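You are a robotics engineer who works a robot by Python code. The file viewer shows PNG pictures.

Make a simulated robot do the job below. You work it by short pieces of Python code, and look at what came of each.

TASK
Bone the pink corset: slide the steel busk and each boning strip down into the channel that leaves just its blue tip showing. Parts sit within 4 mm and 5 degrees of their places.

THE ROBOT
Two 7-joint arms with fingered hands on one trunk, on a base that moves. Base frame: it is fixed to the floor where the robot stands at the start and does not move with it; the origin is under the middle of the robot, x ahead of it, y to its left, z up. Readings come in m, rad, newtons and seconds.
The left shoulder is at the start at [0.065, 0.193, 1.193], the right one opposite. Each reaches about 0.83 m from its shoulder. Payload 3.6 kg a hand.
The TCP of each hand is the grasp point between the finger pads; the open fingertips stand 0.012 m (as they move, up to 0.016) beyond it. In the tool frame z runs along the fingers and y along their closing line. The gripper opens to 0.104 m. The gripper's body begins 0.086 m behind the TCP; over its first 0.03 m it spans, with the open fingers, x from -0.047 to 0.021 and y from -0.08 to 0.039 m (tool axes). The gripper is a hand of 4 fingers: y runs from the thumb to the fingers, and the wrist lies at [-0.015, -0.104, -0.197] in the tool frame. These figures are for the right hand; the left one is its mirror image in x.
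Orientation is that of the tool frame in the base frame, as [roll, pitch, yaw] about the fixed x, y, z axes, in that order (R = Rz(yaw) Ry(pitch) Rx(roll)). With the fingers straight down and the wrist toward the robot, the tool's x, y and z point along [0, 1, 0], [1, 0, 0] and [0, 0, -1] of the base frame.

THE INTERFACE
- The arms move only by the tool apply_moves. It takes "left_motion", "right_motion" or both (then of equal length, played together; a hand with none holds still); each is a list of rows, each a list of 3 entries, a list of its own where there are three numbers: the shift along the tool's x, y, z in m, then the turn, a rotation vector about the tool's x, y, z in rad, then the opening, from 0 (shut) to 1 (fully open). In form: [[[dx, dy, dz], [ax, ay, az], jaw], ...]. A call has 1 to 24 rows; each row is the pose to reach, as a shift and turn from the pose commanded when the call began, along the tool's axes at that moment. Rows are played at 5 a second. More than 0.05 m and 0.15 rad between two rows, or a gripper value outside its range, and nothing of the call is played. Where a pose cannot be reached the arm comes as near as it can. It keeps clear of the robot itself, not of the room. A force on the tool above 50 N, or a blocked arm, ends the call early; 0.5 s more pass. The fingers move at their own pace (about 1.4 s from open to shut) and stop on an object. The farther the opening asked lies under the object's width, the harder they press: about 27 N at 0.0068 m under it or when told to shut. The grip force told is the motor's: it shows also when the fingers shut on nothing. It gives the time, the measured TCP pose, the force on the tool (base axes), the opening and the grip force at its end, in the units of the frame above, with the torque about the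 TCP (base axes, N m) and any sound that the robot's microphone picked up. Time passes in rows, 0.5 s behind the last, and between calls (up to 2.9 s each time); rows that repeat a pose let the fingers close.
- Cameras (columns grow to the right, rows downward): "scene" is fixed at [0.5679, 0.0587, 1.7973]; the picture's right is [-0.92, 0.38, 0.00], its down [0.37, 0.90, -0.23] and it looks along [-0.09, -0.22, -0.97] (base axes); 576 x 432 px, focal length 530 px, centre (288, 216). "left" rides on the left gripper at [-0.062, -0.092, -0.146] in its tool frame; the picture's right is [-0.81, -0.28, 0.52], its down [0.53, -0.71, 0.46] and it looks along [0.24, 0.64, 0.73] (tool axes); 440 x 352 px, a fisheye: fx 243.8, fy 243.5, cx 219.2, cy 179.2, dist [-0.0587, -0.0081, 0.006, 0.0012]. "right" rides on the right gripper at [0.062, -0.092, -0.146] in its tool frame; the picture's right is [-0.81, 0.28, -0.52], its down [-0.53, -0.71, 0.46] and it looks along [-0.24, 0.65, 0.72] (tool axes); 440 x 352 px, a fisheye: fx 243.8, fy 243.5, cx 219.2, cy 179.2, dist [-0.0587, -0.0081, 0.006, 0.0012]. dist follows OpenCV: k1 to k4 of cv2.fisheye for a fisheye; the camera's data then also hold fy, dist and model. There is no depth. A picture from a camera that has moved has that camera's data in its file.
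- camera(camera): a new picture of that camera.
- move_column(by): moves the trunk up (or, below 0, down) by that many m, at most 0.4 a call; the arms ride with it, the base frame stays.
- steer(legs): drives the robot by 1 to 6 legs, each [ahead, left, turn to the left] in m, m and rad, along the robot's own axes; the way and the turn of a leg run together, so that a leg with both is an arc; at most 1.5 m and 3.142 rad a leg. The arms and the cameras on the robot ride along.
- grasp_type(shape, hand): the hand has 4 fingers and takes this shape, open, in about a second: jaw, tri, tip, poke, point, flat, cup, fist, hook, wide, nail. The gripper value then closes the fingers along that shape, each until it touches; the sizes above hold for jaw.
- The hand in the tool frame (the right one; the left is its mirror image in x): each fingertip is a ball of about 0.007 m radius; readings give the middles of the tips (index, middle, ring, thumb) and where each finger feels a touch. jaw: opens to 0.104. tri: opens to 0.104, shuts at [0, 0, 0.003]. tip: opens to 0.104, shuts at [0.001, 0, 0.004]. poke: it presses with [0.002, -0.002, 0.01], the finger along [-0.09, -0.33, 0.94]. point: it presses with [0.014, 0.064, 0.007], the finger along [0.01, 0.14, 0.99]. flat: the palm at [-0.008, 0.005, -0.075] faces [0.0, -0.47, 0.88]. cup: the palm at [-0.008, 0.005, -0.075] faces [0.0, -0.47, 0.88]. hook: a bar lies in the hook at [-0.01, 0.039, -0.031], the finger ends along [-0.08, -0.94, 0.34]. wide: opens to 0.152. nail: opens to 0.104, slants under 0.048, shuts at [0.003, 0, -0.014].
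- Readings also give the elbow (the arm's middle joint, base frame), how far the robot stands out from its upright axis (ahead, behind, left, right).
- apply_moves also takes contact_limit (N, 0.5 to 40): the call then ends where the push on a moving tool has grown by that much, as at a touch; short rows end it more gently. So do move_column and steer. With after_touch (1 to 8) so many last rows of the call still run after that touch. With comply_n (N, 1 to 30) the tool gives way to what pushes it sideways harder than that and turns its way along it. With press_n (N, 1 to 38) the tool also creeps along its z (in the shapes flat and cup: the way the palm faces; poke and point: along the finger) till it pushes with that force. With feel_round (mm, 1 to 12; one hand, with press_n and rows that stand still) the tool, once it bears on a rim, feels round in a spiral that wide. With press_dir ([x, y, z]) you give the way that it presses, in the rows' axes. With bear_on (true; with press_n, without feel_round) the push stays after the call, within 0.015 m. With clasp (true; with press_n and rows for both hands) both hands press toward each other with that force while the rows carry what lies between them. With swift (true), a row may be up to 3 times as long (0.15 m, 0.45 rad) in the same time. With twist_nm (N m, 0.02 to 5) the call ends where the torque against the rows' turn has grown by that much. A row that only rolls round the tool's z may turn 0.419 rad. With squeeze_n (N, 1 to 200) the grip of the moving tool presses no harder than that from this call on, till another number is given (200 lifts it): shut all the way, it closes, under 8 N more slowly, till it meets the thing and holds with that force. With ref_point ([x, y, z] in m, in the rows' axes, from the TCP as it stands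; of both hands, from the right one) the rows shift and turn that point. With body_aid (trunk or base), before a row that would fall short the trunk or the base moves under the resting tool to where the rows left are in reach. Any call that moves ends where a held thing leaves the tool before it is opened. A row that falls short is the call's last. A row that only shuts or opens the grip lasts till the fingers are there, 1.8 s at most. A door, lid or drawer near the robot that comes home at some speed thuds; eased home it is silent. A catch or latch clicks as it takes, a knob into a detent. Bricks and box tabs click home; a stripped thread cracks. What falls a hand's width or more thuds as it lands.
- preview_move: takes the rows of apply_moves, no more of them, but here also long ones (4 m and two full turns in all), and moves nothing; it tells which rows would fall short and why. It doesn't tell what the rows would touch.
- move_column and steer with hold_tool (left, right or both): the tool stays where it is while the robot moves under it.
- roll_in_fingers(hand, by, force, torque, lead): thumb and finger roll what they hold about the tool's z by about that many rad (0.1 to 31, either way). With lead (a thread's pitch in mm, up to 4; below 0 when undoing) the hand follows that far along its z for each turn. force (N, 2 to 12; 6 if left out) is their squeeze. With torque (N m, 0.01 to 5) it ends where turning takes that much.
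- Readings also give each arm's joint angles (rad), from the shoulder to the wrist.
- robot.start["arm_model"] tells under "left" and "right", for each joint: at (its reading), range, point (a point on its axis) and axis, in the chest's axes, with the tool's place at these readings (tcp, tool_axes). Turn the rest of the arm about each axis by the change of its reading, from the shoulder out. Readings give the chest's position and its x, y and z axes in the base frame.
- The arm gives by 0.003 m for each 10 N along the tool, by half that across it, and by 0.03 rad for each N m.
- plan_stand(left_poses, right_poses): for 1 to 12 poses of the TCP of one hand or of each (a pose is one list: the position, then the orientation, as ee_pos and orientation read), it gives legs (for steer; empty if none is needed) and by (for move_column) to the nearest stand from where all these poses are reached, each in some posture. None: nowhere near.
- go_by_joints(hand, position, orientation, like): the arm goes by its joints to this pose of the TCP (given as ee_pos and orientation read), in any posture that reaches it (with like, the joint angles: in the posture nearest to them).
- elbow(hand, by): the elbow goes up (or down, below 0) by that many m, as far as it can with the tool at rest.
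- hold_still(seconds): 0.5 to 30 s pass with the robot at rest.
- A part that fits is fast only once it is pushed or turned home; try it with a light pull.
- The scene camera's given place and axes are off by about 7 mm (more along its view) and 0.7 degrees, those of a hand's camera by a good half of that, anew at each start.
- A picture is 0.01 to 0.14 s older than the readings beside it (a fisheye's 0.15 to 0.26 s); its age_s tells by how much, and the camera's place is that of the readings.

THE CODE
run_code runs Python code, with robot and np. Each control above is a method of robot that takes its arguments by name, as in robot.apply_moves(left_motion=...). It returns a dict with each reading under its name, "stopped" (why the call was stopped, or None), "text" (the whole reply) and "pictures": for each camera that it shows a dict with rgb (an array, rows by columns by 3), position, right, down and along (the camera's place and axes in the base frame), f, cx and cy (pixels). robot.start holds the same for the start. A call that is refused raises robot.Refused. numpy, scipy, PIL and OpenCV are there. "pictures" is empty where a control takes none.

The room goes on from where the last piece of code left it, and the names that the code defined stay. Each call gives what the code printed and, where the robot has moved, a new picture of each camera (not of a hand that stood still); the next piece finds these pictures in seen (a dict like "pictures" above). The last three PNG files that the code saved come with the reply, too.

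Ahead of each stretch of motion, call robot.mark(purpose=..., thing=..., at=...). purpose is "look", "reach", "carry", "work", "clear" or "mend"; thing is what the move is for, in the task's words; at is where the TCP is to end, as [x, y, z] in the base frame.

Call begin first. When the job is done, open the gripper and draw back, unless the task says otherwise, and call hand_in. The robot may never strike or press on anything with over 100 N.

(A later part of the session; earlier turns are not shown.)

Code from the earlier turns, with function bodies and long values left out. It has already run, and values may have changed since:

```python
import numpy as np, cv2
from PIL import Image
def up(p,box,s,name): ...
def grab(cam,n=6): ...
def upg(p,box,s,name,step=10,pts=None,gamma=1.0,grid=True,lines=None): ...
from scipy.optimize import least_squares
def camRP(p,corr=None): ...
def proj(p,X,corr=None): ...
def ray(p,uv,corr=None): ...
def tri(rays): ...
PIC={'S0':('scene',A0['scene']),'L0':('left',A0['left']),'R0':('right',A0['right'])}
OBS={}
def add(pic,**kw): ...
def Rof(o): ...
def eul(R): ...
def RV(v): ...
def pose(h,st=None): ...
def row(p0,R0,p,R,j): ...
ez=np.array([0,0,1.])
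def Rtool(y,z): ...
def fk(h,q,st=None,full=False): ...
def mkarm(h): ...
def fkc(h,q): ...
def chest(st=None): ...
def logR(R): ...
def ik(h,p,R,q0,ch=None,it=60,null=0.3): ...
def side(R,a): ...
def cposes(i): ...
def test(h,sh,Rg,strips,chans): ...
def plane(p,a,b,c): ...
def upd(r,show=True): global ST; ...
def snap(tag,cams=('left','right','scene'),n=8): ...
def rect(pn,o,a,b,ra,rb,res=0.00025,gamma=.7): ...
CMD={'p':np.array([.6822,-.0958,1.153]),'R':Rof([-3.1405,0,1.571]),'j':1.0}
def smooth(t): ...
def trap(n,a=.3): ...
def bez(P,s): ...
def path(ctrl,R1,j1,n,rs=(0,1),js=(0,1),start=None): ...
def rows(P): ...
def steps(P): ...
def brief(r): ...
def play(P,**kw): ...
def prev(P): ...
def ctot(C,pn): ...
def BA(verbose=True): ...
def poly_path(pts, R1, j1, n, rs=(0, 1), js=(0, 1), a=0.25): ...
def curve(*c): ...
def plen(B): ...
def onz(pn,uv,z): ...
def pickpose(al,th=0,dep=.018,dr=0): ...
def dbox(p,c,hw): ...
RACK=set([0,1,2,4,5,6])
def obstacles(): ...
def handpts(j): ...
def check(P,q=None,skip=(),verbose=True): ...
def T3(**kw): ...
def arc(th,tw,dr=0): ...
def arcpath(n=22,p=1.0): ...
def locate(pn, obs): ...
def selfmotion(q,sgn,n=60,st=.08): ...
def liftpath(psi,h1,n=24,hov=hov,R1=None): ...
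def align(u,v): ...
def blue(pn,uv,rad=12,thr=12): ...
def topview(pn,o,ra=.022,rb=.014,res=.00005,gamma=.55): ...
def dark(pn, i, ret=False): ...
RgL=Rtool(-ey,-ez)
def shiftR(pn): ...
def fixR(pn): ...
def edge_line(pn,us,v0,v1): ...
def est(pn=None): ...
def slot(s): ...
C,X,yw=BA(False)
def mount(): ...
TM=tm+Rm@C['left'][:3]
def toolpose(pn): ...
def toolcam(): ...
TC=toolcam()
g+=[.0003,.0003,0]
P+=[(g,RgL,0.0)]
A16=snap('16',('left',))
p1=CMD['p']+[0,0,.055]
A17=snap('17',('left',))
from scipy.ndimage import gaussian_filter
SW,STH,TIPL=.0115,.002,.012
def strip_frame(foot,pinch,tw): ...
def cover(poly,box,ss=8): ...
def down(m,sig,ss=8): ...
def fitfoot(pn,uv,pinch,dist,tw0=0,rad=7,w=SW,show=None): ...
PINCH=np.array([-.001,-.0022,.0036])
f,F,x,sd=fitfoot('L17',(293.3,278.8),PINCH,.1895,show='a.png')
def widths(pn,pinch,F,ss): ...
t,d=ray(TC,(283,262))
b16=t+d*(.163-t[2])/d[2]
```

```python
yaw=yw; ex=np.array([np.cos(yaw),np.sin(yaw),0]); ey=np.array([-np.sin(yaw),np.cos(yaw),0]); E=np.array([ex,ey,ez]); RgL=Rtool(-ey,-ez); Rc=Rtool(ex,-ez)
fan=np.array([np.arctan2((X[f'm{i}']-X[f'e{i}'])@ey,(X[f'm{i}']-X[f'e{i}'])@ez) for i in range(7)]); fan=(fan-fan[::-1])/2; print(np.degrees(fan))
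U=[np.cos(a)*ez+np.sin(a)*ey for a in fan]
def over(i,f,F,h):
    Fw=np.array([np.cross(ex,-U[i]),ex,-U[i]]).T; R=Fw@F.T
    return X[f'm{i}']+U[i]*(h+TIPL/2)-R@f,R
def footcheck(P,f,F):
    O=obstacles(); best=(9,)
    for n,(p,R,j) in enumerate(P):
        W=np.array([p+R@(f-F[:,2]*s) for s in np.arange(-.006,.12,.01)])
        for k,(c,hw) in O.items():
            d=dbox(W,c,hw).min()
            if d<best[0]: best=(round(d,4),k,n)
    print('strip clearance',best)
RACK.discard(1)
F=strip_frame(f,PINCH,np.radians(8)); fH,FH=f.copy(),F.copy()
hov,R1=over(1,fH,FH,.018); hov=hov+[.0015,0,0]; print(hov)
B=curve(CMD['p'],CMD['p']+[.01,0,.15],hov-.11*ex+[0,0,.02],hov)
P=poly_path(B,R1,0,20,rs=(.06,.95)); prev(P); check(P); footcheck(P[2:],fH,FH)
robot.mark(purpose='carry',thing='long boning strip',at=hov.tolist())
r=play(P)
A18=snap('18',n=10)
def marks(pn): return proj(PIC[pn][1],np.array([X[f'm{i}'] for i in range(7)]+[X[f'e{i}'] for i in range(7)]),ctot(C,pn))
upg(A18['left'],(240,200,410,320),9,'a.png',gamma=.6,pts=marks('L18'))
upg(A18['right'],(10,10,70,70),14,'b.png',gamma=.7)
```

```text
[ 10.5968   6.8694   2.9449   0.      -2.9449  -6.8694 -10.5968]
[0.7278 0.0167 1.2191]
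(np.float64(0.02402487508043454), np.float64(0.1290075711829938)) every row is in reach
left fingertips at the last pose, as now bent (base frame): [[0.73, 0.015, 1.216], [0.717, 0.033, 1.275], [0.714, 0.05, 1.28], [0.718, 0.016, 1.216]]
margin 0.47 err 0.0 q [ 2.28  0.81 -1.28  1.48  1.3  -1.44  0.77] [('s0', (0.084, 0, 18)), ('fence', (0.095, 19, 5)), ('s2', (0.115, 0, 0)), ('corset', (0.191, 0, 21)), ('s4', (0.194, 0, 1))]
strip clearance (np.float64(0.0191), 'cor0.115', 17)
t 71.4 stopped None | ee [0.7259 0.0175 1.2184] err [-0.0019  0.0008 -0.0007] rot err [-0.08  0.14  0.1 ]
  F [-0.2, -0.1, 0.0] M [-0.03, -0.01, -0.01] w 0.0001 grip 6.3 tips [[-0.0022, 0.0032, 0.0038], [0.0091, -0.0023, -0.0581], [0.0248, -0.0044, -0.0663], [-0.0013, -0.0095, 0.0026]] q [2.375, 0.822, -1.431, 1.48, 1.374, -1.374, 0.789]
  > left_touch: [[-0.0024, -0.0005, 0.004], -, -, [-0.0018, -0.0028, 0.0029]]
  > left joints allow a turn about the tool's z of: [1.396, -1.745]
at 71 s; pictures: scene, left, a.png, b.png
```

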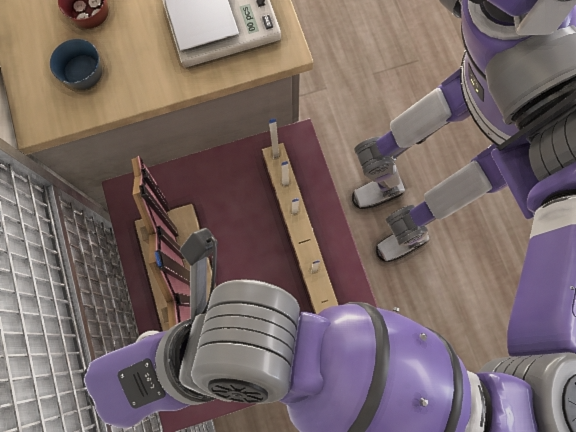

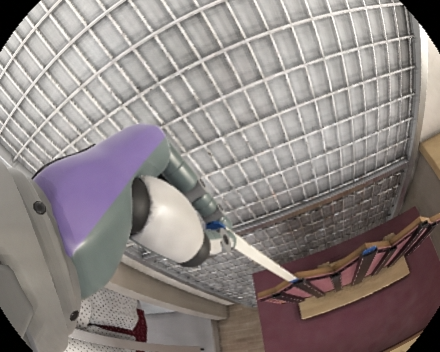

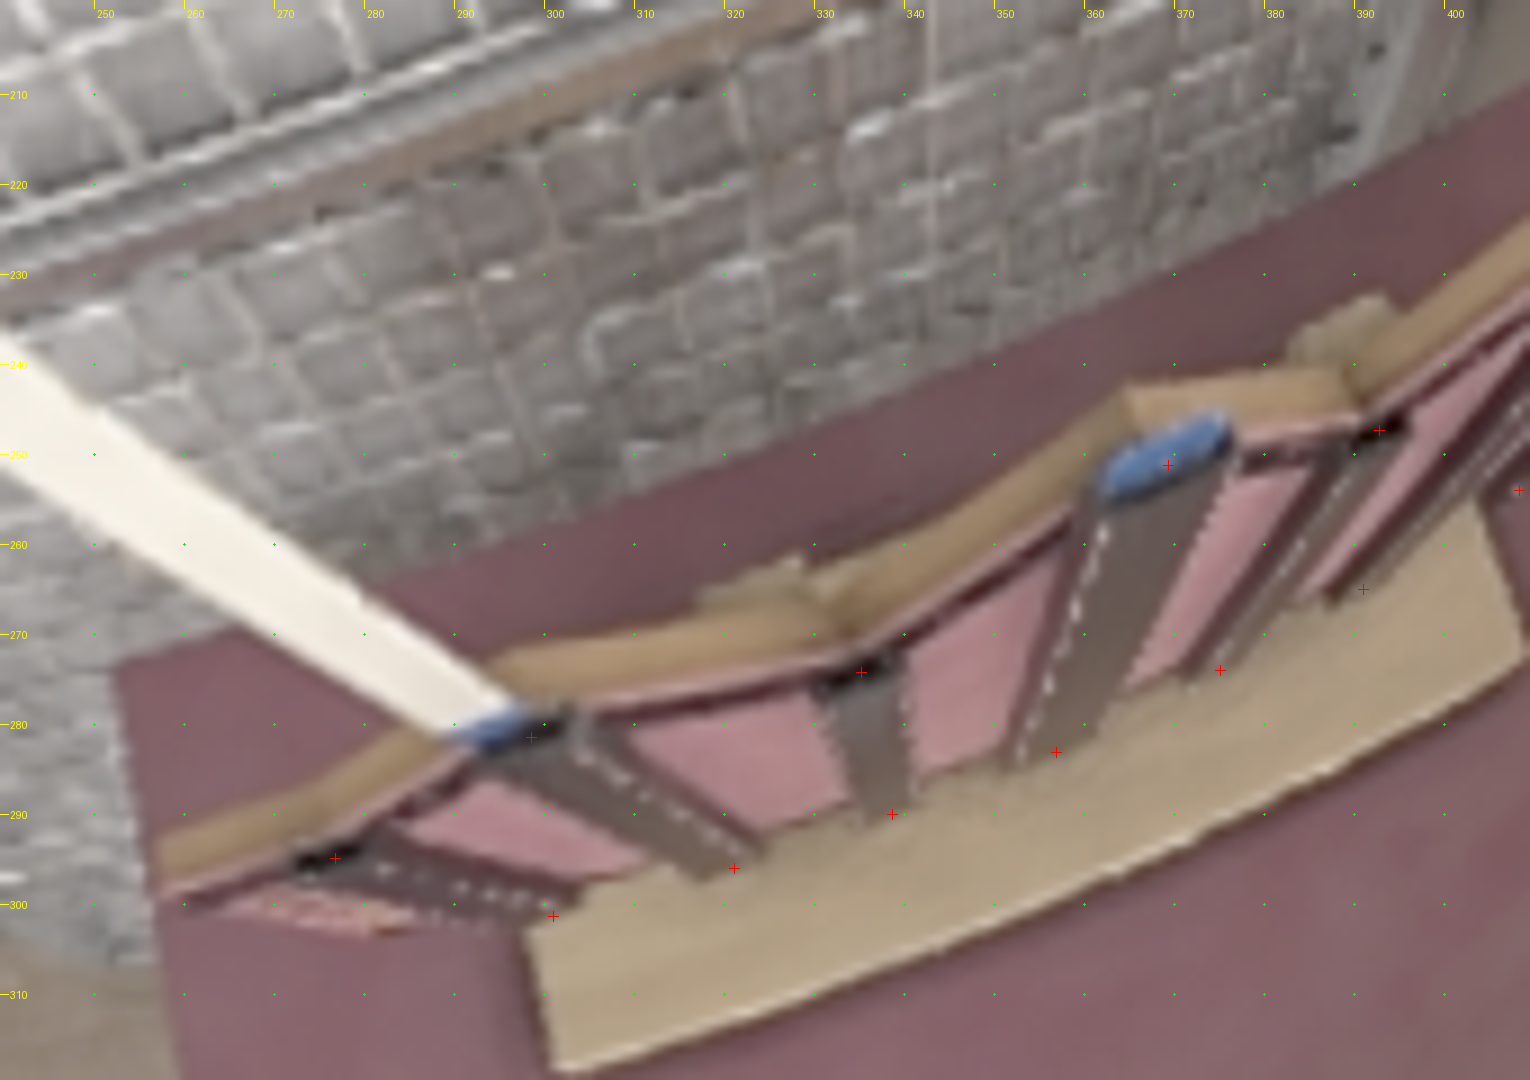

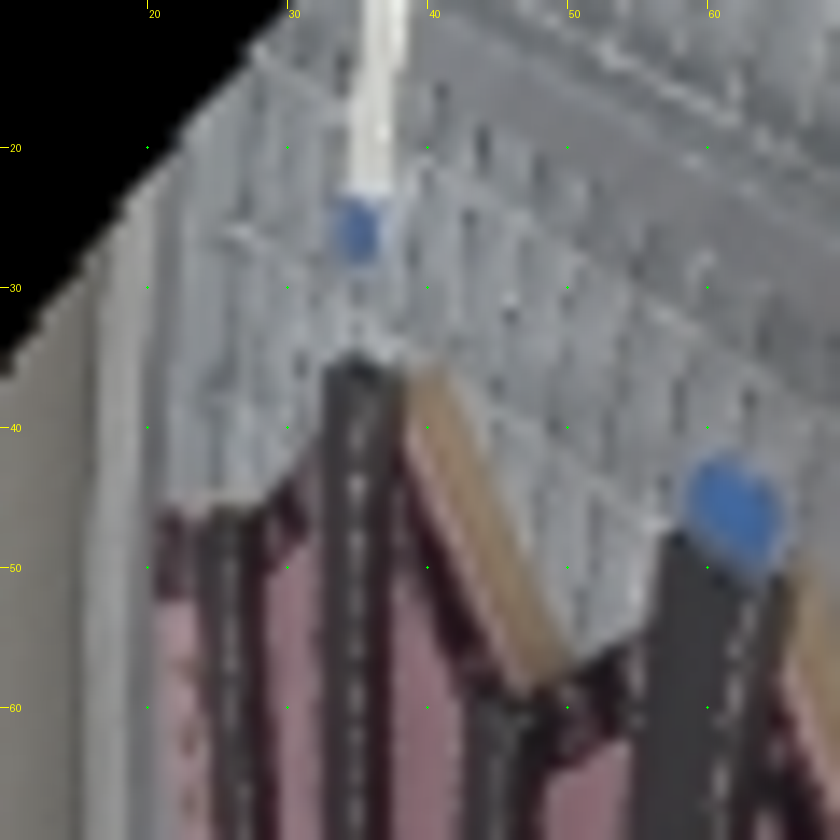

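```python
def darkpx(pn,i,guess=None):
    # centre of the darkest core of mouth i
    c,p=PIC[pn]; a=np.cos(fan[i])*ey-np.sin(fan[i])*ez; o=X[f'm{i}'].copy(); g0=p['f32']@np.array([.3,.59,.11],np.float32)
    u=np.arange(-.004,.0041,.0005); best=None
    du=np.arange(-.003,.00301,.0002); dv=np.arange(-.003,.00301,.0001); sc=np.zeros((len(du),len(dv)))
    uu=np.arange(-.0115,.01151,.0002); vv=np.arange(-.006,.00601,.0001); A_,B_=np.meshgrid(uu,vv,indexing='ij')
    q=proj(p,(o+A_[...,None]*a+B_[...,None]*ex).reshape(-1,3),ctot(C,pn)).reshape(*A_.shape,2).astype(np.float32)
    g=np.minimum(cv2.remap(g0,q[...,0],q[...,1],cv2.INTER_CUBIC),55)
    s=cv2.blur(g,(31,61)); m=(np.abs(A_)<.0035)&(np.abs(B_)<.003); s=np.where(m,s,999); k=np.unravel_index(s.argmin(),s.shape)
    return proj(p,o+A_[k]*a+B_[k]*ex,ctot(C,pn))[0]
for i in [0,2,4]: print(i,darkpx('L18',i))
for pn in ['L1','L9']: print(pn,[(i,(darkpx(pn,i)-OBS[f'm{i}'][pn]).round(2).tolist()) for i in [2,4,5,6]])
locate('L18',dict(m0=(275.8,294.8),m2=(334.7,274.3),m4=(392.7,247.3),e1=(320.7,296),e2=(338,290),e3=(356,283),TFL=(252,273.5)))
f,F,x,sd=fitfoot('L18',(293.8,280.5),PINCH,.1895,tw0=.14,rad=6,show='b.png'); print(f,x,np.degrees(x[2]),sd)
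print(fixR('R18')); br=blue('R18',(35,26),rad=5,thr=22); bl=blue('L18',(294,280),rad=8,thr=5); print(bl,br)
def relm(i,P_): 
    Fw=np.array([ex,np.cross(U[i],ex),U[i]]); return Fw@(P_-X[f'm{i}'])
pt,Rt=toolpose('L18'); print('by length',relm(1,pt+Rt@f),'true-CMD',pt-CMD['p'])
ft=T3(L18=x[:2],R18=br[0]); print('by two cameras',relm(1,ft),proj(A18['right'],ft,C['R18']),proj(A18['right'],pt+Rt@f,C['R18']))
print('axis',relm(1,X['m1']-Rt@F[:,2]),'width',relm(1,X['m1']+Rt@F[:,0]))
a=np.cross(U[1],ex)
ims=[rect('L18',X[f'm{i}'],-np.cross(U[i],ex),-ex,(-.022,.022),(-.014,.014),.00005,.55) for i in [1,2,0,4]]
im=np.vstack([np.hstack(ims[:2]),np.hstack(ims[2:])]).copy()
for cx,cy in [(440,280),(1320,280),(440,840),(1320,840)]: cv2.rectangle(im,(cx-130,cy-36),(cx+130,cy+36),(0,255,0),1)
Image.fromarray(im).save('a.png')
```

```text
0 [276.0808 294.7445]
2 [334.285  274.4415]
4 [392.6025 247.5306]
L1 [(2, [0.22, -0.38]), (4, [-1.1, 0.2]), (5, [-0.17, 0.15]), (6, [-0.38, -0.01])]
L9 [(2, [0.22, -0.0]), (4, [0.67, 0.14]), (5, [0.41, 0.11]), (6, [0.05, 0.2])]
L18 [ 0.0006  0.     -0.     -0.0007  0.001  -0.0007] 0.44425826976930693
[ 0.0006 -0.0249  0.1917] [295.1866 280.8195   0.2832   1.6726   2.8373] 16.225193913124798 10.140741515068319
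[-0.3458 -0.075 ]
(array([294.2464, 280.448 ]), array([-0.9553,  0.2957]), array([2.8557, 6.0635]), np.float32(512.5)) (array([35.2204, 26.0052]), array([0.0344, 0.9994]), array([3.186, 3.93 ]), np.float32(368.49997))
by length [-0.0038 -0.0013  0.0236] true-CMD [-0.0008  0.0006 -0.0005]
by two cameras [-0.0045 -0.0026  0.028 ] [[34.7625 24.8201]] [[34.6345 26.3214]]
axis [0.0231 0.0109 0.9997] width [ 0.14   0.99  -0.014]
at 71 s; pictures: b.png, a.png
```

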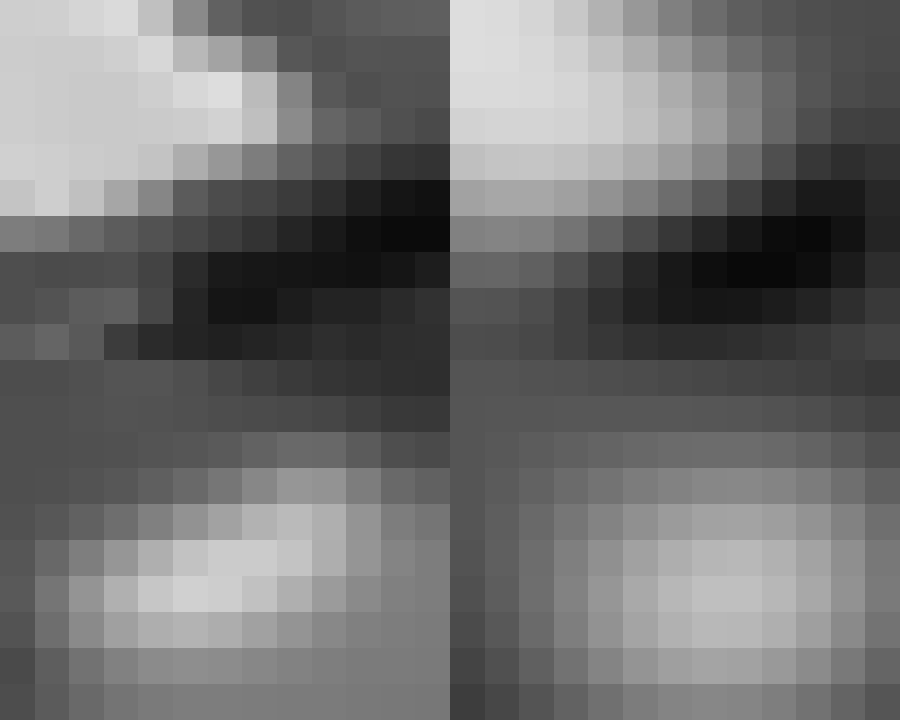

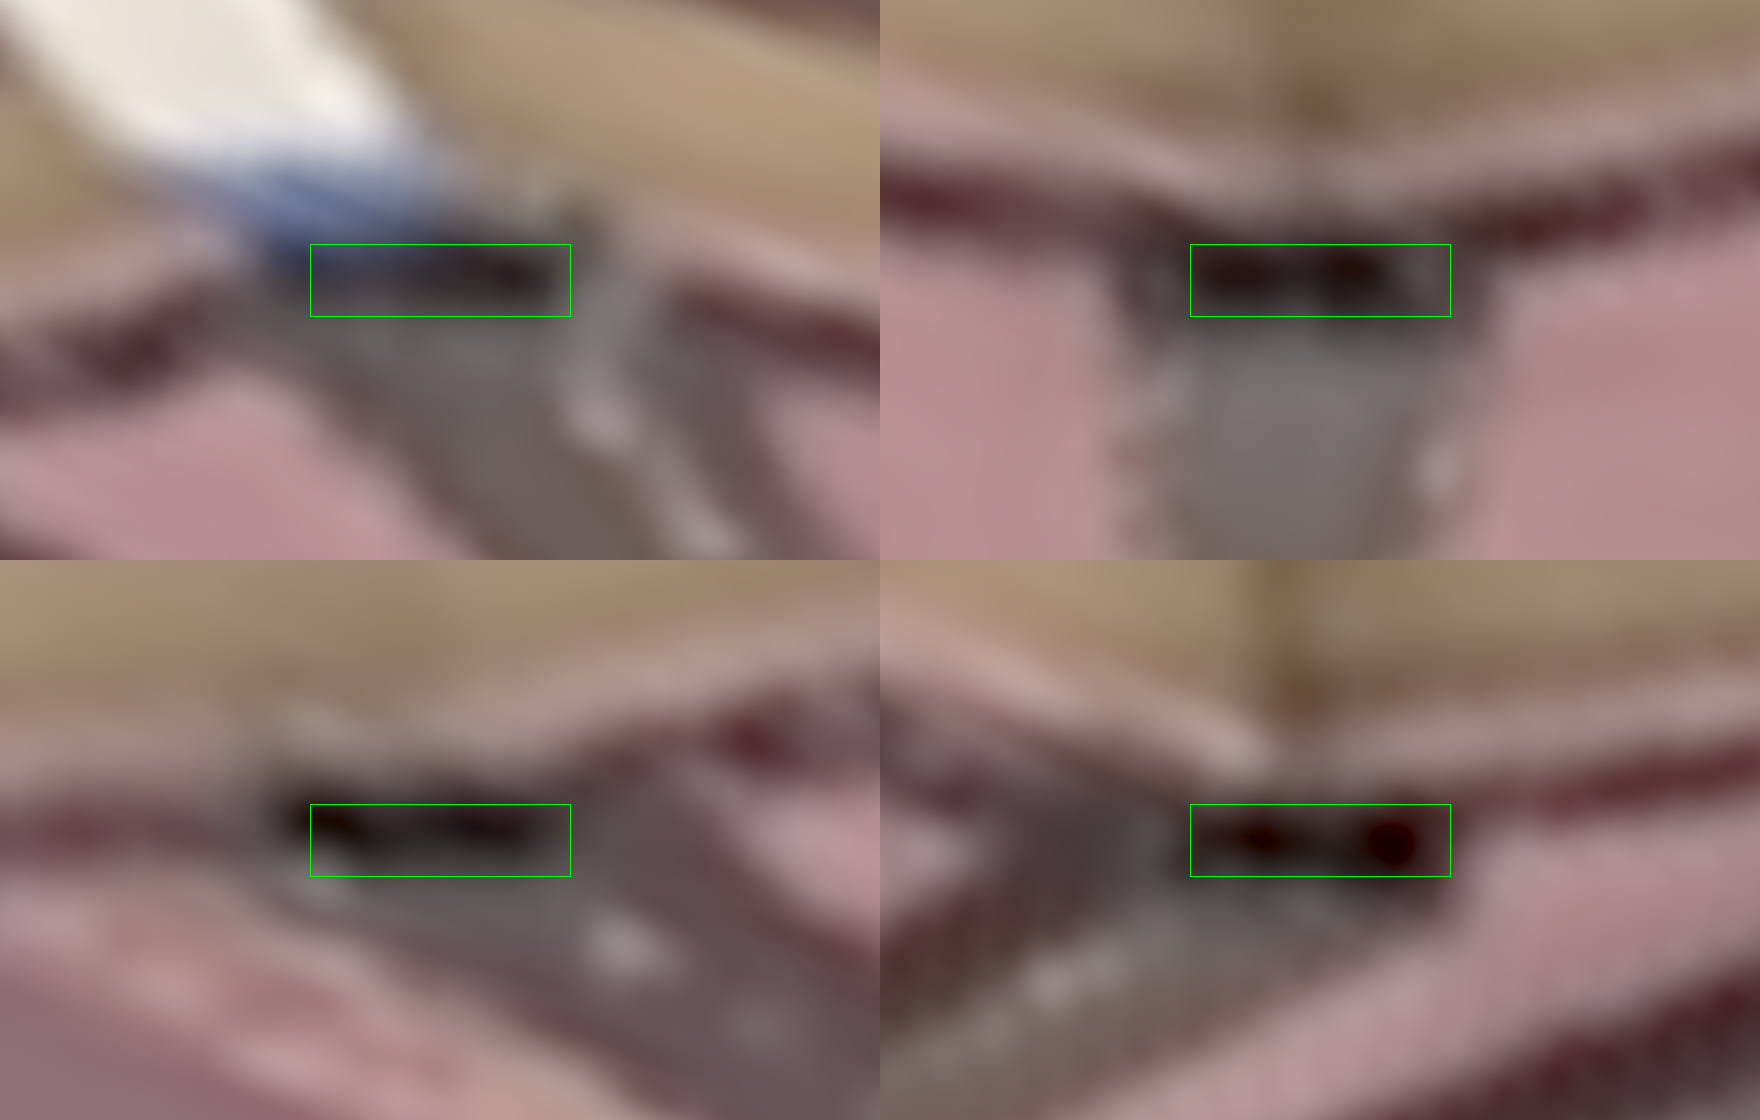

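```python
def edgefit(pn,f,tw,dist,pinch=None,it=4):
    pinch=PINCH if pinch is None else pinch
    g=PIC[pn][1]['f32']@np.array([.3,.59,.11],np.float32)
    def samp(W):
        q=proj(TC,W.reshape(-1,3)).reshape(*W.shape[:2],2).astype(np.float32); return cv2.remap(g,q[...,0],q[...,1],cv2.INTER_CUBIC)
    def peak(t,gr):
        k=gr.argmax(); w=np.clip(gr-.6*gr[k],0,None)*(np.abs(t-t[k])<abs(t[1]-t[0])*25); return (t*w).sum()/w.sum()
    for _ in range(it):
        F=strip_frame(f,pinch,tw); t=np.arange(-.0105,.0105,.0001); s=np.arange(-.045,-.014,.001)
        pr=samp(f+s[:,None,None]*F[:,2]+t[None,:,None]*F[:,0]).mean(0); gr=np.gradient(pr); e0,e1=peak(t,gr),peak(t,-gr); du=(e0+e1)/2*dist/(dist-.03)
        s=np.arange(-.024,.008,.0003); tt=np.arange(-.004,.00401,.001)
        G=samp(f-F[:,1]*STH/2+s[None,:,None]*F[:,2]+tt[:,None,None]*F[:,0]); sb=np.array([peak(s,-np.gradient(x)) for x in G]); co=np.polyfit(tt,sb,1)
        # the boundary and the strip's middle line fix the ray; the length fixes the distance
        Bp=f+F[:,2]*co[1]; v=Bp-TM; v/=np.linalg.norm(v); b=(TM-pinch)@v; sl=-b+np.sqrt(b*b-((TM-pinch)@(TM-pinch)-(dist-TIPL/2)**2)); Bq=TM+sl*v+F[:,0]*du
        a=(Bq-pinch)/np.linalg.norm(Bq-pinch); f=pinch+a*dist
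        n=np.cross(Bp-TM,F[:,0]+co[0]*F[:,2]); w=np.cross(n,F[:,2]); w/=np.linalg.norm(w)*np.sign(w@F[:,0]); tw_new=tw+np.arcsin(w@F[:,1])
    return f,strip_frame(f,pinch,tw),np.degrees(tw_new),e1-e0
f17=edgefit('L17',fH,np.radians(8),.1895); print(f17[0],f17[2:],fH)
f,F,tw,wd=edgefit('L18',np.array([.001,-.023,.192]),np.radians(8),.1895); print(f,tw,wd,proj(TC,f))
pt,Rt=toolpose('L18'); print('by length',relm(1,pt+Rt@f),'axis',relm(1,X['m1']-Rt@F[:,2]),proj(A18['right'],pt+Rt@f,C['R18']),br[0], proj(A18['right'],X['m1'],C['R18']))
```

```text
[ 0.0017 -0.0208  0.1922] (np.float64(11.232959196565615), np.float64(0.014799484459452665)) [ 0.0017 -0.0209  0.1922]
[ 0.0028 -0.0222  0.192 ] 7.416215025000855 0.01393671189774809 [[293.1589 279.8974]]
by length [-0.0013  0.0012  0.0236] axis [ 0.0102 -0.0027  0.9999] [[34.9883 25.7587]] [35.2204 26.0052] [[35.0749 34.5314]]
at 71 s; pictures: none, as the robot has not moved
```

```python
def foot3d(i,ln,rn,f,F,ruv):
    pt,Rt=toolpose(ln); Pw=pt+Rt@f; _,tl=camRP(PIC[ln][1],ctot(C,ln)); v=(Pw-tl)/np.linalg.norm(Pw-tl)
    best=min(np.arange(-.01,.01,.0001),key=lambda s:np.linalg.norm(proj(PIC[rn][1],Pw+s*v-.0006*ex+.0003*ez,ctot(C,rn))[0]-ruv))
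    print('by length',relm(i,Pw),'with right cam',relm(i,Pw+best*v),'resid px',proj(PIC[rn][1],Pw+best*v-.0006*ex+.0003*ez,ctot(C,rn))[0]-ruv)
    return Pw,Pw+best*v
Pa,Pb=foot3d(1,'L18','R18',f,F,br[0])
im=rect('R18',X['m1']-.001*ex,-np.cross(U[1],ex),-U[1],(-.025,.025),(-.05,.015),.0001,.7).copy()
for z in [0,.018,.03]: cv2.line(im,(0,int(500-z*1e4)),(500,int(500-z*1e4)),(0,255,0))
cv2.line(im,(250,0),(250,650),(0,255,0))
im2=rect('R18',X['m3']-.001*ex,-ey,-ez,(-.025,.025),(-.05,.015),.0001,.7).copy()
for z in [0,.012]: cv2.line(im2,(0,int(500-z*1e4)),(500,int(500-z*1e4)),(0,255,0))
Image.fromarray(np.hstack([im,im2])).save('a.png')
t,d=ray(TC,(215,223)); print('top of strip in tool', t+d*(-.001-t[1])/d[1])
```

```text
by length [-0.0013  0.0012  0.0236] with right cam [-0.0021  0.0005  0.0266] resid px [-0.2314  0.0185]
top of strip in tool [-0.0045 -0.001  -0.0123]
at 71 s; pictures: a.png
```

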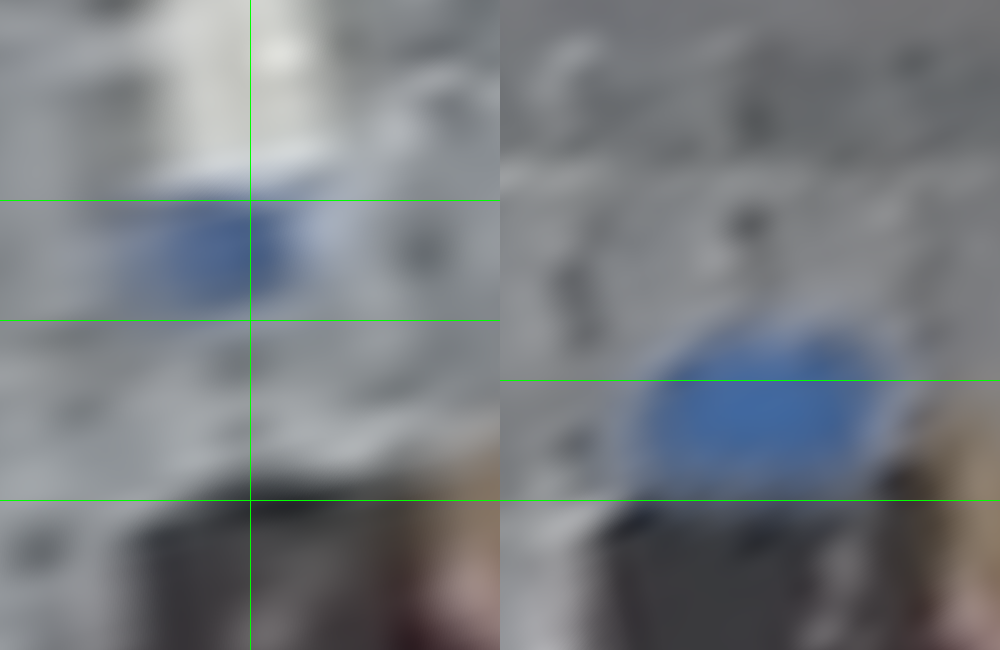

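```python
def aim(i,ln,Pfoot,F,off,h,pinch=None):
    # commanded pose that puts the foot's end h above mouth i, along the channel
    pt,Rt=toolpose(ln); f=Rt.T@(Pfoot-pt); tw=np.arcsin(F[:,0]@strip_frame(f,PINCH,0)[:,1]); F=strip_frame(f,PINCH,tw)
    p,R=over(i,f,F,h); p=p+off[0]*ex+off[1]*np.cross(U[i],ex)
    return CMD['p']+(p-pt),CMD['R']@(Rt.T@R),f
Pf=Pa+(Pb-Pa)*.85
pa,Ra,f=aim(1,'L18',Pf,F,(.0003,.0006),0); print(pa+U[1]*.02-CMD['p'],np.degrees(logR(Ra@CMD['R'].T)),f)
def entry(i,pa,Ra,h0):
    p0,R0=CMD['p'],CMD['R']; w=logR(R0.T@Ra); P=[]
    for s,h in [(.35,h0-.002),(.8,h0*.7),(1,h0*.42),(1,.004),(1,.0015),(1,-.001),(1,-.004),(1,-.008),(1,-.013)]:
        P.append((pa+U[i]*h+(1-s)*(p0-pa-U[i]*h0),R0@RV(w*s),0))
    return P
P=entry(1,pa,Ra,.020)
robot.mark(purpose='work',thing='long boning strip',at=P[-1][0].tolist())
r=play(P,contact_limit=2.5)
A19=snap('19',('left','right'),n=6)
upg(A19['left'],(200,200,350,320),9,'a.png',gamma=.6)
upg(A19['right'],(10,10,70,70),12,'b.png',gamma=.7)
```

```text
[-0.0004 -0.0001 -0.0001] [-0.0417 -0.8176 -0.0788] [ 0.0023 -0.0227  0.1894]
t 73.7 stopped stopped in row 9 (left hand): the force on the tool changed by as much as was asked; the commanded pose now lies on the row's line, as far along as the tool got | ee [0.7274 0.0136 1.1961] err [0.0003 0.0009 0.0098] rot err [-0.32 -0.03 -0.04]
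  F [0.3, 0.7, 0.2] M [0.01, 0.05, 0.01] w 0.0005 grip 6.3 tips [[-0.0015, 0.0038, 0.0041], [0.0091, -0.0023, -0.0581], [0.0248, -0.0044, -0.0663], [-0.001, -0.0085, 0.0023]] q [2.349, 0.859, -1.464, 1.553, 1.346, -1.312, 0.838]
  > left_touch: [[-0.001, -0.0004, 0.0032], -, -, [-0.0008, -0.0019, 0.0033]]
  > left joints allow a turn about the tool's z of: [1.571, -1.745]
  > stopped in row 9 (left hand): the force on the tool changed by as much as was asked; the commanded pose now lies on the row's line, as far along as the tool got
at 74 s; pictures: scene, left, a.png, b.png
```

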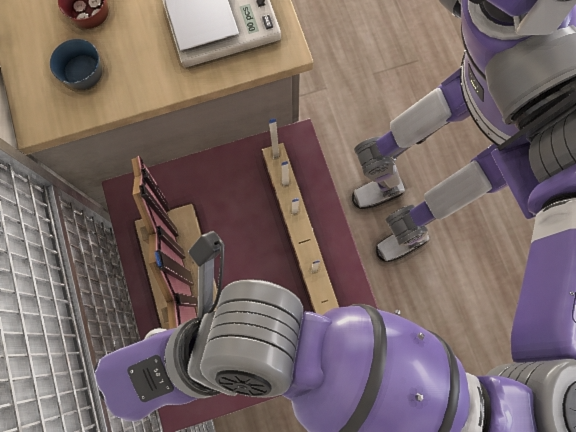

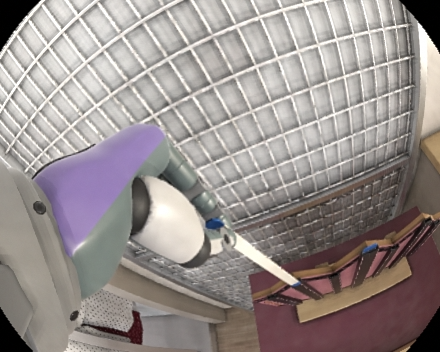

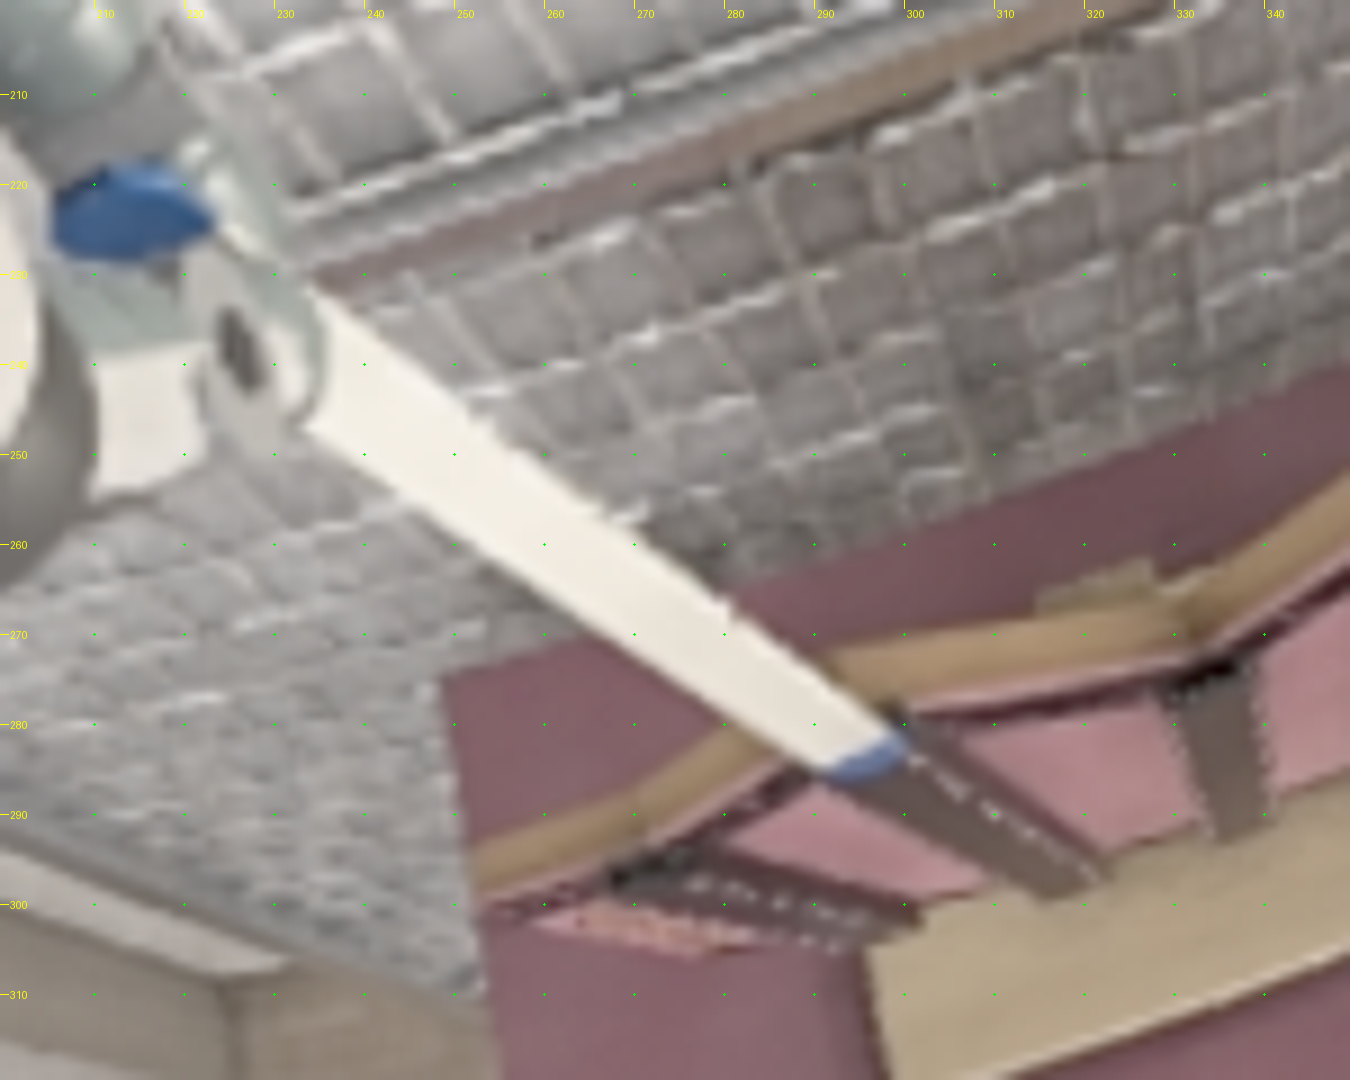

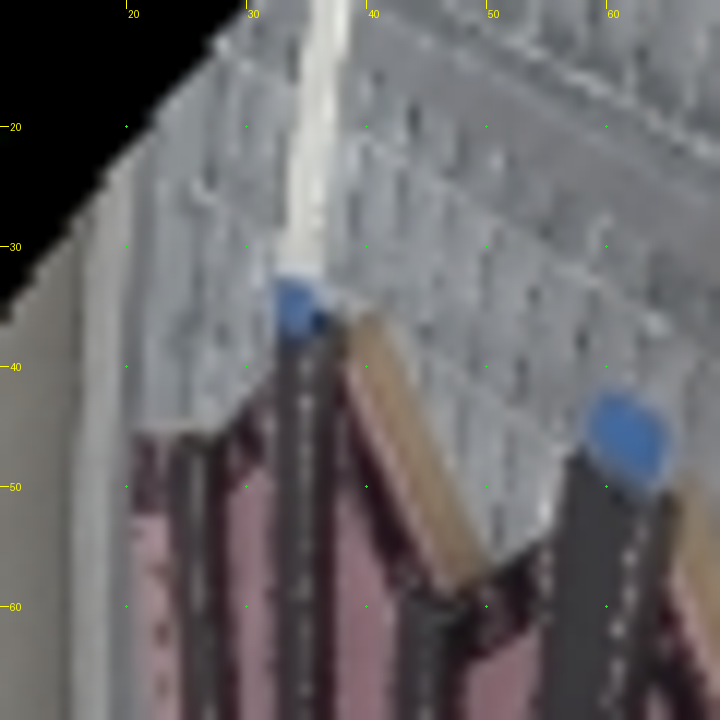

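```python
def refine(pn,ref,box=None,show=None):
    # pose of a left picture from a reference picture by warping the corset's plane and top edges
    pass
locate('L19',dict(m0=(271.5,296.5),m2=(333,274.8),e1=(319,298.7),e2=(337,292.3),TFL=(248.7,274.8)))
pt,Rt=toolpose('L19'); p8_,R8_=toolpose('L18')
print('moved',relm(1,X['m1']+pt-p8_),'rot',np.degrees(E@logR(Rt@R8_.T)))
f,F,tw,wd=edgefit('L19',np.array([.003,-.028,.188]),np.radians(8),.185); print(f,tw,wd,proj(TC,f))
print(fixR('R19')); br=blue('R19',(34,35),rad=5,thr=22); print(br)
Pa,Pb=foot3d(1,'L19','R19',f,F,br[0])
print('foot if it had not moved in the hand',relm(1,pt+Rt@np.array([.0023,-.0227,.1894])))
for pn in ['L18','L19']:
    st=PIC[pn][1]['st']; pf,Rf=fk('left',st['left_joint angles'],st); print(pn,'fk foot',relm(1,pf+Rf@[.0023,-.0227,.1894]), blue(pn,(214,223),rad=12,thr=15)[0])
ims=[np.array(upg(PIC[k][1],(195,205,255,255),12,'t.png',gamma=.7)) for k in ['L17','L18','L19']]
Image.fromarray(np.hstack(ims)).save('a.png')
```

```text
L19 [ 0.0004 -0.0009  0.0001  0.0005  0.0001 -0.0011] 0.7914877037113115
moved [ 0.0002 -0.0001 -0.0232] rot [-0.2211 -1.1394 -0.0994]
[ 0.0007 -0.0298  0.1865] 3.730946819126182 0.014209584559480317 [[295.4828 283.5625]]
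[-0.4176 -0.1538]
(array([34.1715, 35.0055]), array([0.1703, 0.9854]), array([3.4543, 3.9073]), np.float32(487.0))
by length [-0.0053 -0.0027  0.005 ] with right cam [-0.0052 -0.0026  0.0046] resid px [-0.2445  0.0297]
foot if it had not moved in the hand [ 0.0019 -0.0002  0.0029]
L18 fk foot [-0.0016  0.0008  0.0258] [215.2836 224.7488]
L19 fk foot [0.0019 0.0004 0.0035] [214.1452 223.0616]
at 74 s; pictures: t.png
```

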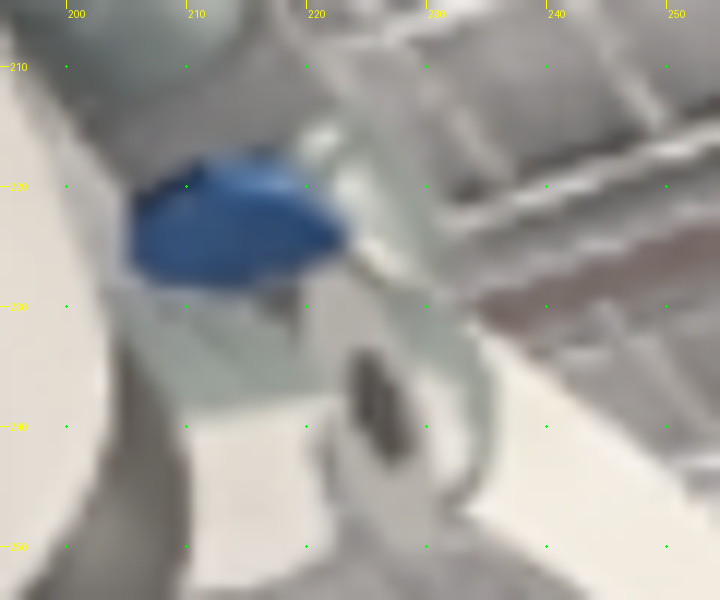

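```python
CMD['p']=pa-.0032*U[1]
F=strip_frame(f,PINCH,np.radians(4.5))
pa,Ra,f=aim(1,'L19',(Pa+Pb)/2,F,(.0001,.0004),0); print(pa-CMD['p'],np.degrees(logR(Ra@CMD['R'].T)),f)
p0,R0=CMD['p'].copy(),CMD['R'].copy(); w=logR(R0.T@Ra); h0=(p0-pa)@U[1]; print(h0)
P=[(pa+U[1]*h+(1-s)*(p0-pa-U[1]*h0),R0@RV(w*s),0) for s,h in [(0,.003),(.2,.008),(.6,.011),(1,.011),(1,.008),(1,.005),(1,.0035)]]
robot.mark(purpose='mend',thing='long boning strip',at=P[-1][0].tolist())
r=play(P)
A20=snap('20',('left','right'),n=10)
upg(A20['left'],(240,230,400,320),9,'a.png',gamma=.6,pts=marks('L20'))
upg(A20['right'],(10,10,70,70),12,'b.png',gamma=.7)
```

```text
[-0.0008 -0.0001  0.0015] [ 0.7571 -2.3496 -3.1593] [ 0.0008 -0.0298  0.1867]
-0.0014250279333838586
t 75.3 stopped None | ee [0.7264 0.0151 1.2025] err [-0.      0.001   0.0015] rot err [ 0.02 -0.19  0.07]
  F [0.4, 0.3, -0.6] M [0.04, -0.01, 0.0] w 0.0004 grip 5.8 tips [[-0.0015, 0.0038, 0.0041], [0.0091, -0.0023, -0.0581], [0.0248, -0.0044, -0.0663], [-0.001, -0.0085, 0.0023]] q [2.342, 0.881, -1.445, 1.583, 1.337, -1.283, 0.787]
  > left_touch: [[-0.0016, -0.0013, 0.0031], -, -, [-0.0006, -0.0029, 0.0021]]
  > left joints allow a turn about the tool's z of: [1.571, -1.92]
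at 75 s; pictures: scene, left, a.png, b.png
```

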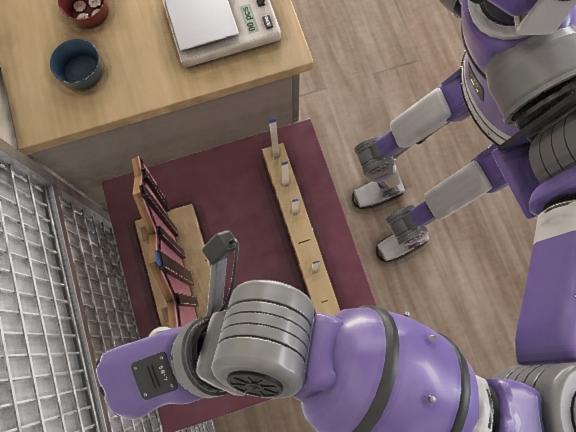

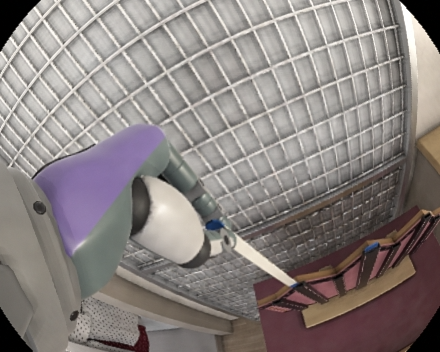

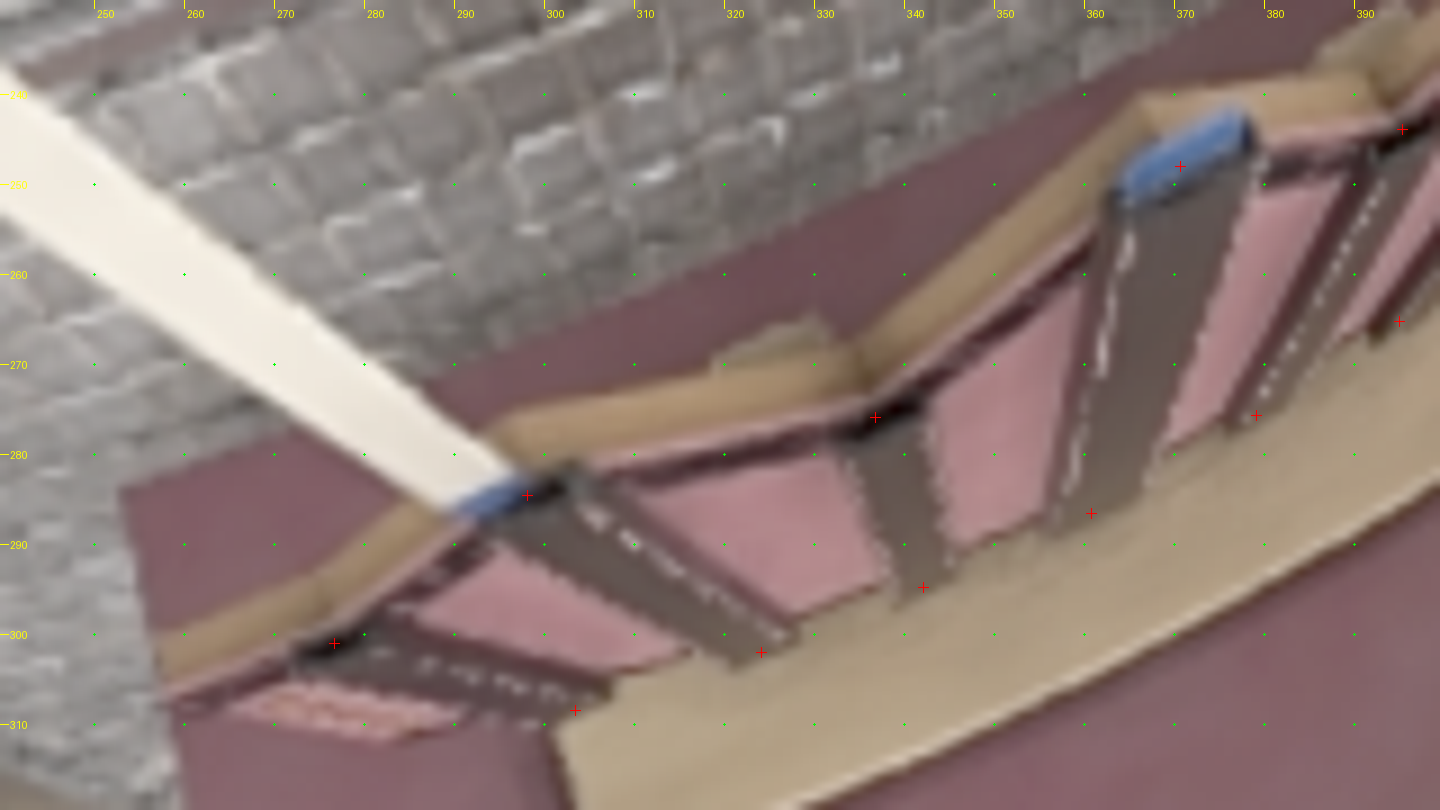

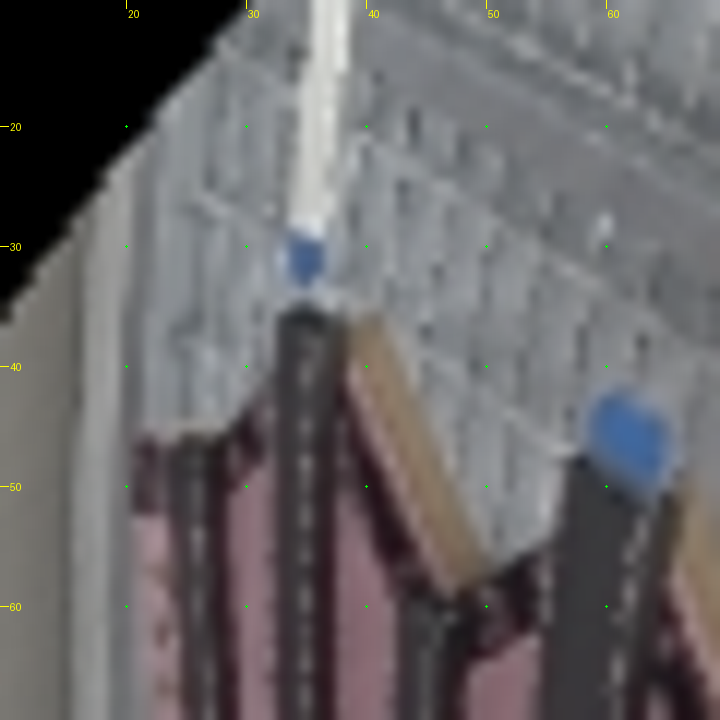

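```python
def autoloc(pn,empty,extra={}):
    C[pn]=np.zeros(6)
    for _ in range(2):
        obs={f'm{i}':darkpx(pn,i) for i in empty}; obs.update(extra)
        c,p=PIC[pn]; Pw=np.array([X[k] for k in obs]); uv=np.array(list(obs.values()))
        ax=proj(p,Pw+.001*ey,C[c])-proj(p,Pw,C[c]); ax/=np.linalg.norm(ax,axis=1)[:,None]; nx=ax[:,::-1]*[1,-1]
        sa=np.array([.6 if k[0]=='m' else .6 for k in obs]); sn=np.array([.2 if k[0]=='m' else .6 for k in obs])
        def fn(x):
            d=proj(p,Pw,C[c]+x)-uv; return np.r_[(d*ax).sum(1)/sa,(d*nx).sum(1)/sn,x/np.array([.0008]*3+[.0017]*3)]
        s=least_squares(fn,np.zeros(6)); C[pn]=s.x
    print(pn,s.x,(proj(p,Pw,ctot(C,pn))-uv).round(2).tolist())
def overlay(pn,ii,name='a.png',foot=None,F=None):
    ims=[]
    for i in ii:
        a=np.cross(U[i],ex); im=rect(pn,X[f'm{i}'],-a,-ex,(-.02,.02),(-.014,.012),.00005,.55).copy()
        cv2.rectangle(im,(400-130,280-36),(400+130,280+36),(0,255,0),1); cv2.rectangle(im,(400-175,280-70),(400+175,280+70),(255,255,0),1); ims.append(im)
    while len(ims)%2: ims.append(ims[0]*0)
    Image.fromarray(np.vstack([np.hstack(ims[k:k+2]) for k in range(0,len(ims),2)])).save(name)
autoloc('L20',[0,2,4],dict(e1=(324,302.3),e2=(342,295.5),TFL=(252.7,283.8)))
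f,F,tw,wd=edgefit('L20',f,np.radians(4.5),.1877); print(f,tw,wd,proj(TC,f))
print(fixR('R20')); br=blue('R20',(35,31),rad=4,thr=22); print(br)
Pa,Pb=foot3d(1,'L20','R20',f,F,br[0]); pt,Rt=toolpose('L20'); print('axis',relm(1,X['m1']-Rt@F[:,2]),'width',relm(1,X['m1']+Rt@F[:,0]))
overlay('L20',[1,2,0,4])
```

```text
L20 [-0.0003 -0.0004  0.0004 -0.     -0.0009 -0.0014] [[0.17, -0.01], [-0.63, 0.3], [-0.03, -0.16], [0.28, 0.0], [0.27, -0.36], [-0.0, 0.67]]
[ 0.0048 -0.0291  0.1893] -0.9304194059886934 0.013702608623863126 [[293.1899 284.5408]]
[-0.3182 -0.0693]
(array([34.8842, 31.2041]), array([0.211 , 0.9775]), array([3.2601, 3.6413]), np.float32(352.3))
by length [0.0008 0.0047 0.0099] with right cam [0.0004 0.0045 0.011 ] resid px [-0.1594  0.0078]
axis [-0.0044 -0.027   0.9996] width [-0.0009  0.9996  0.027 ]
at 75 s; pictures: a.png
```

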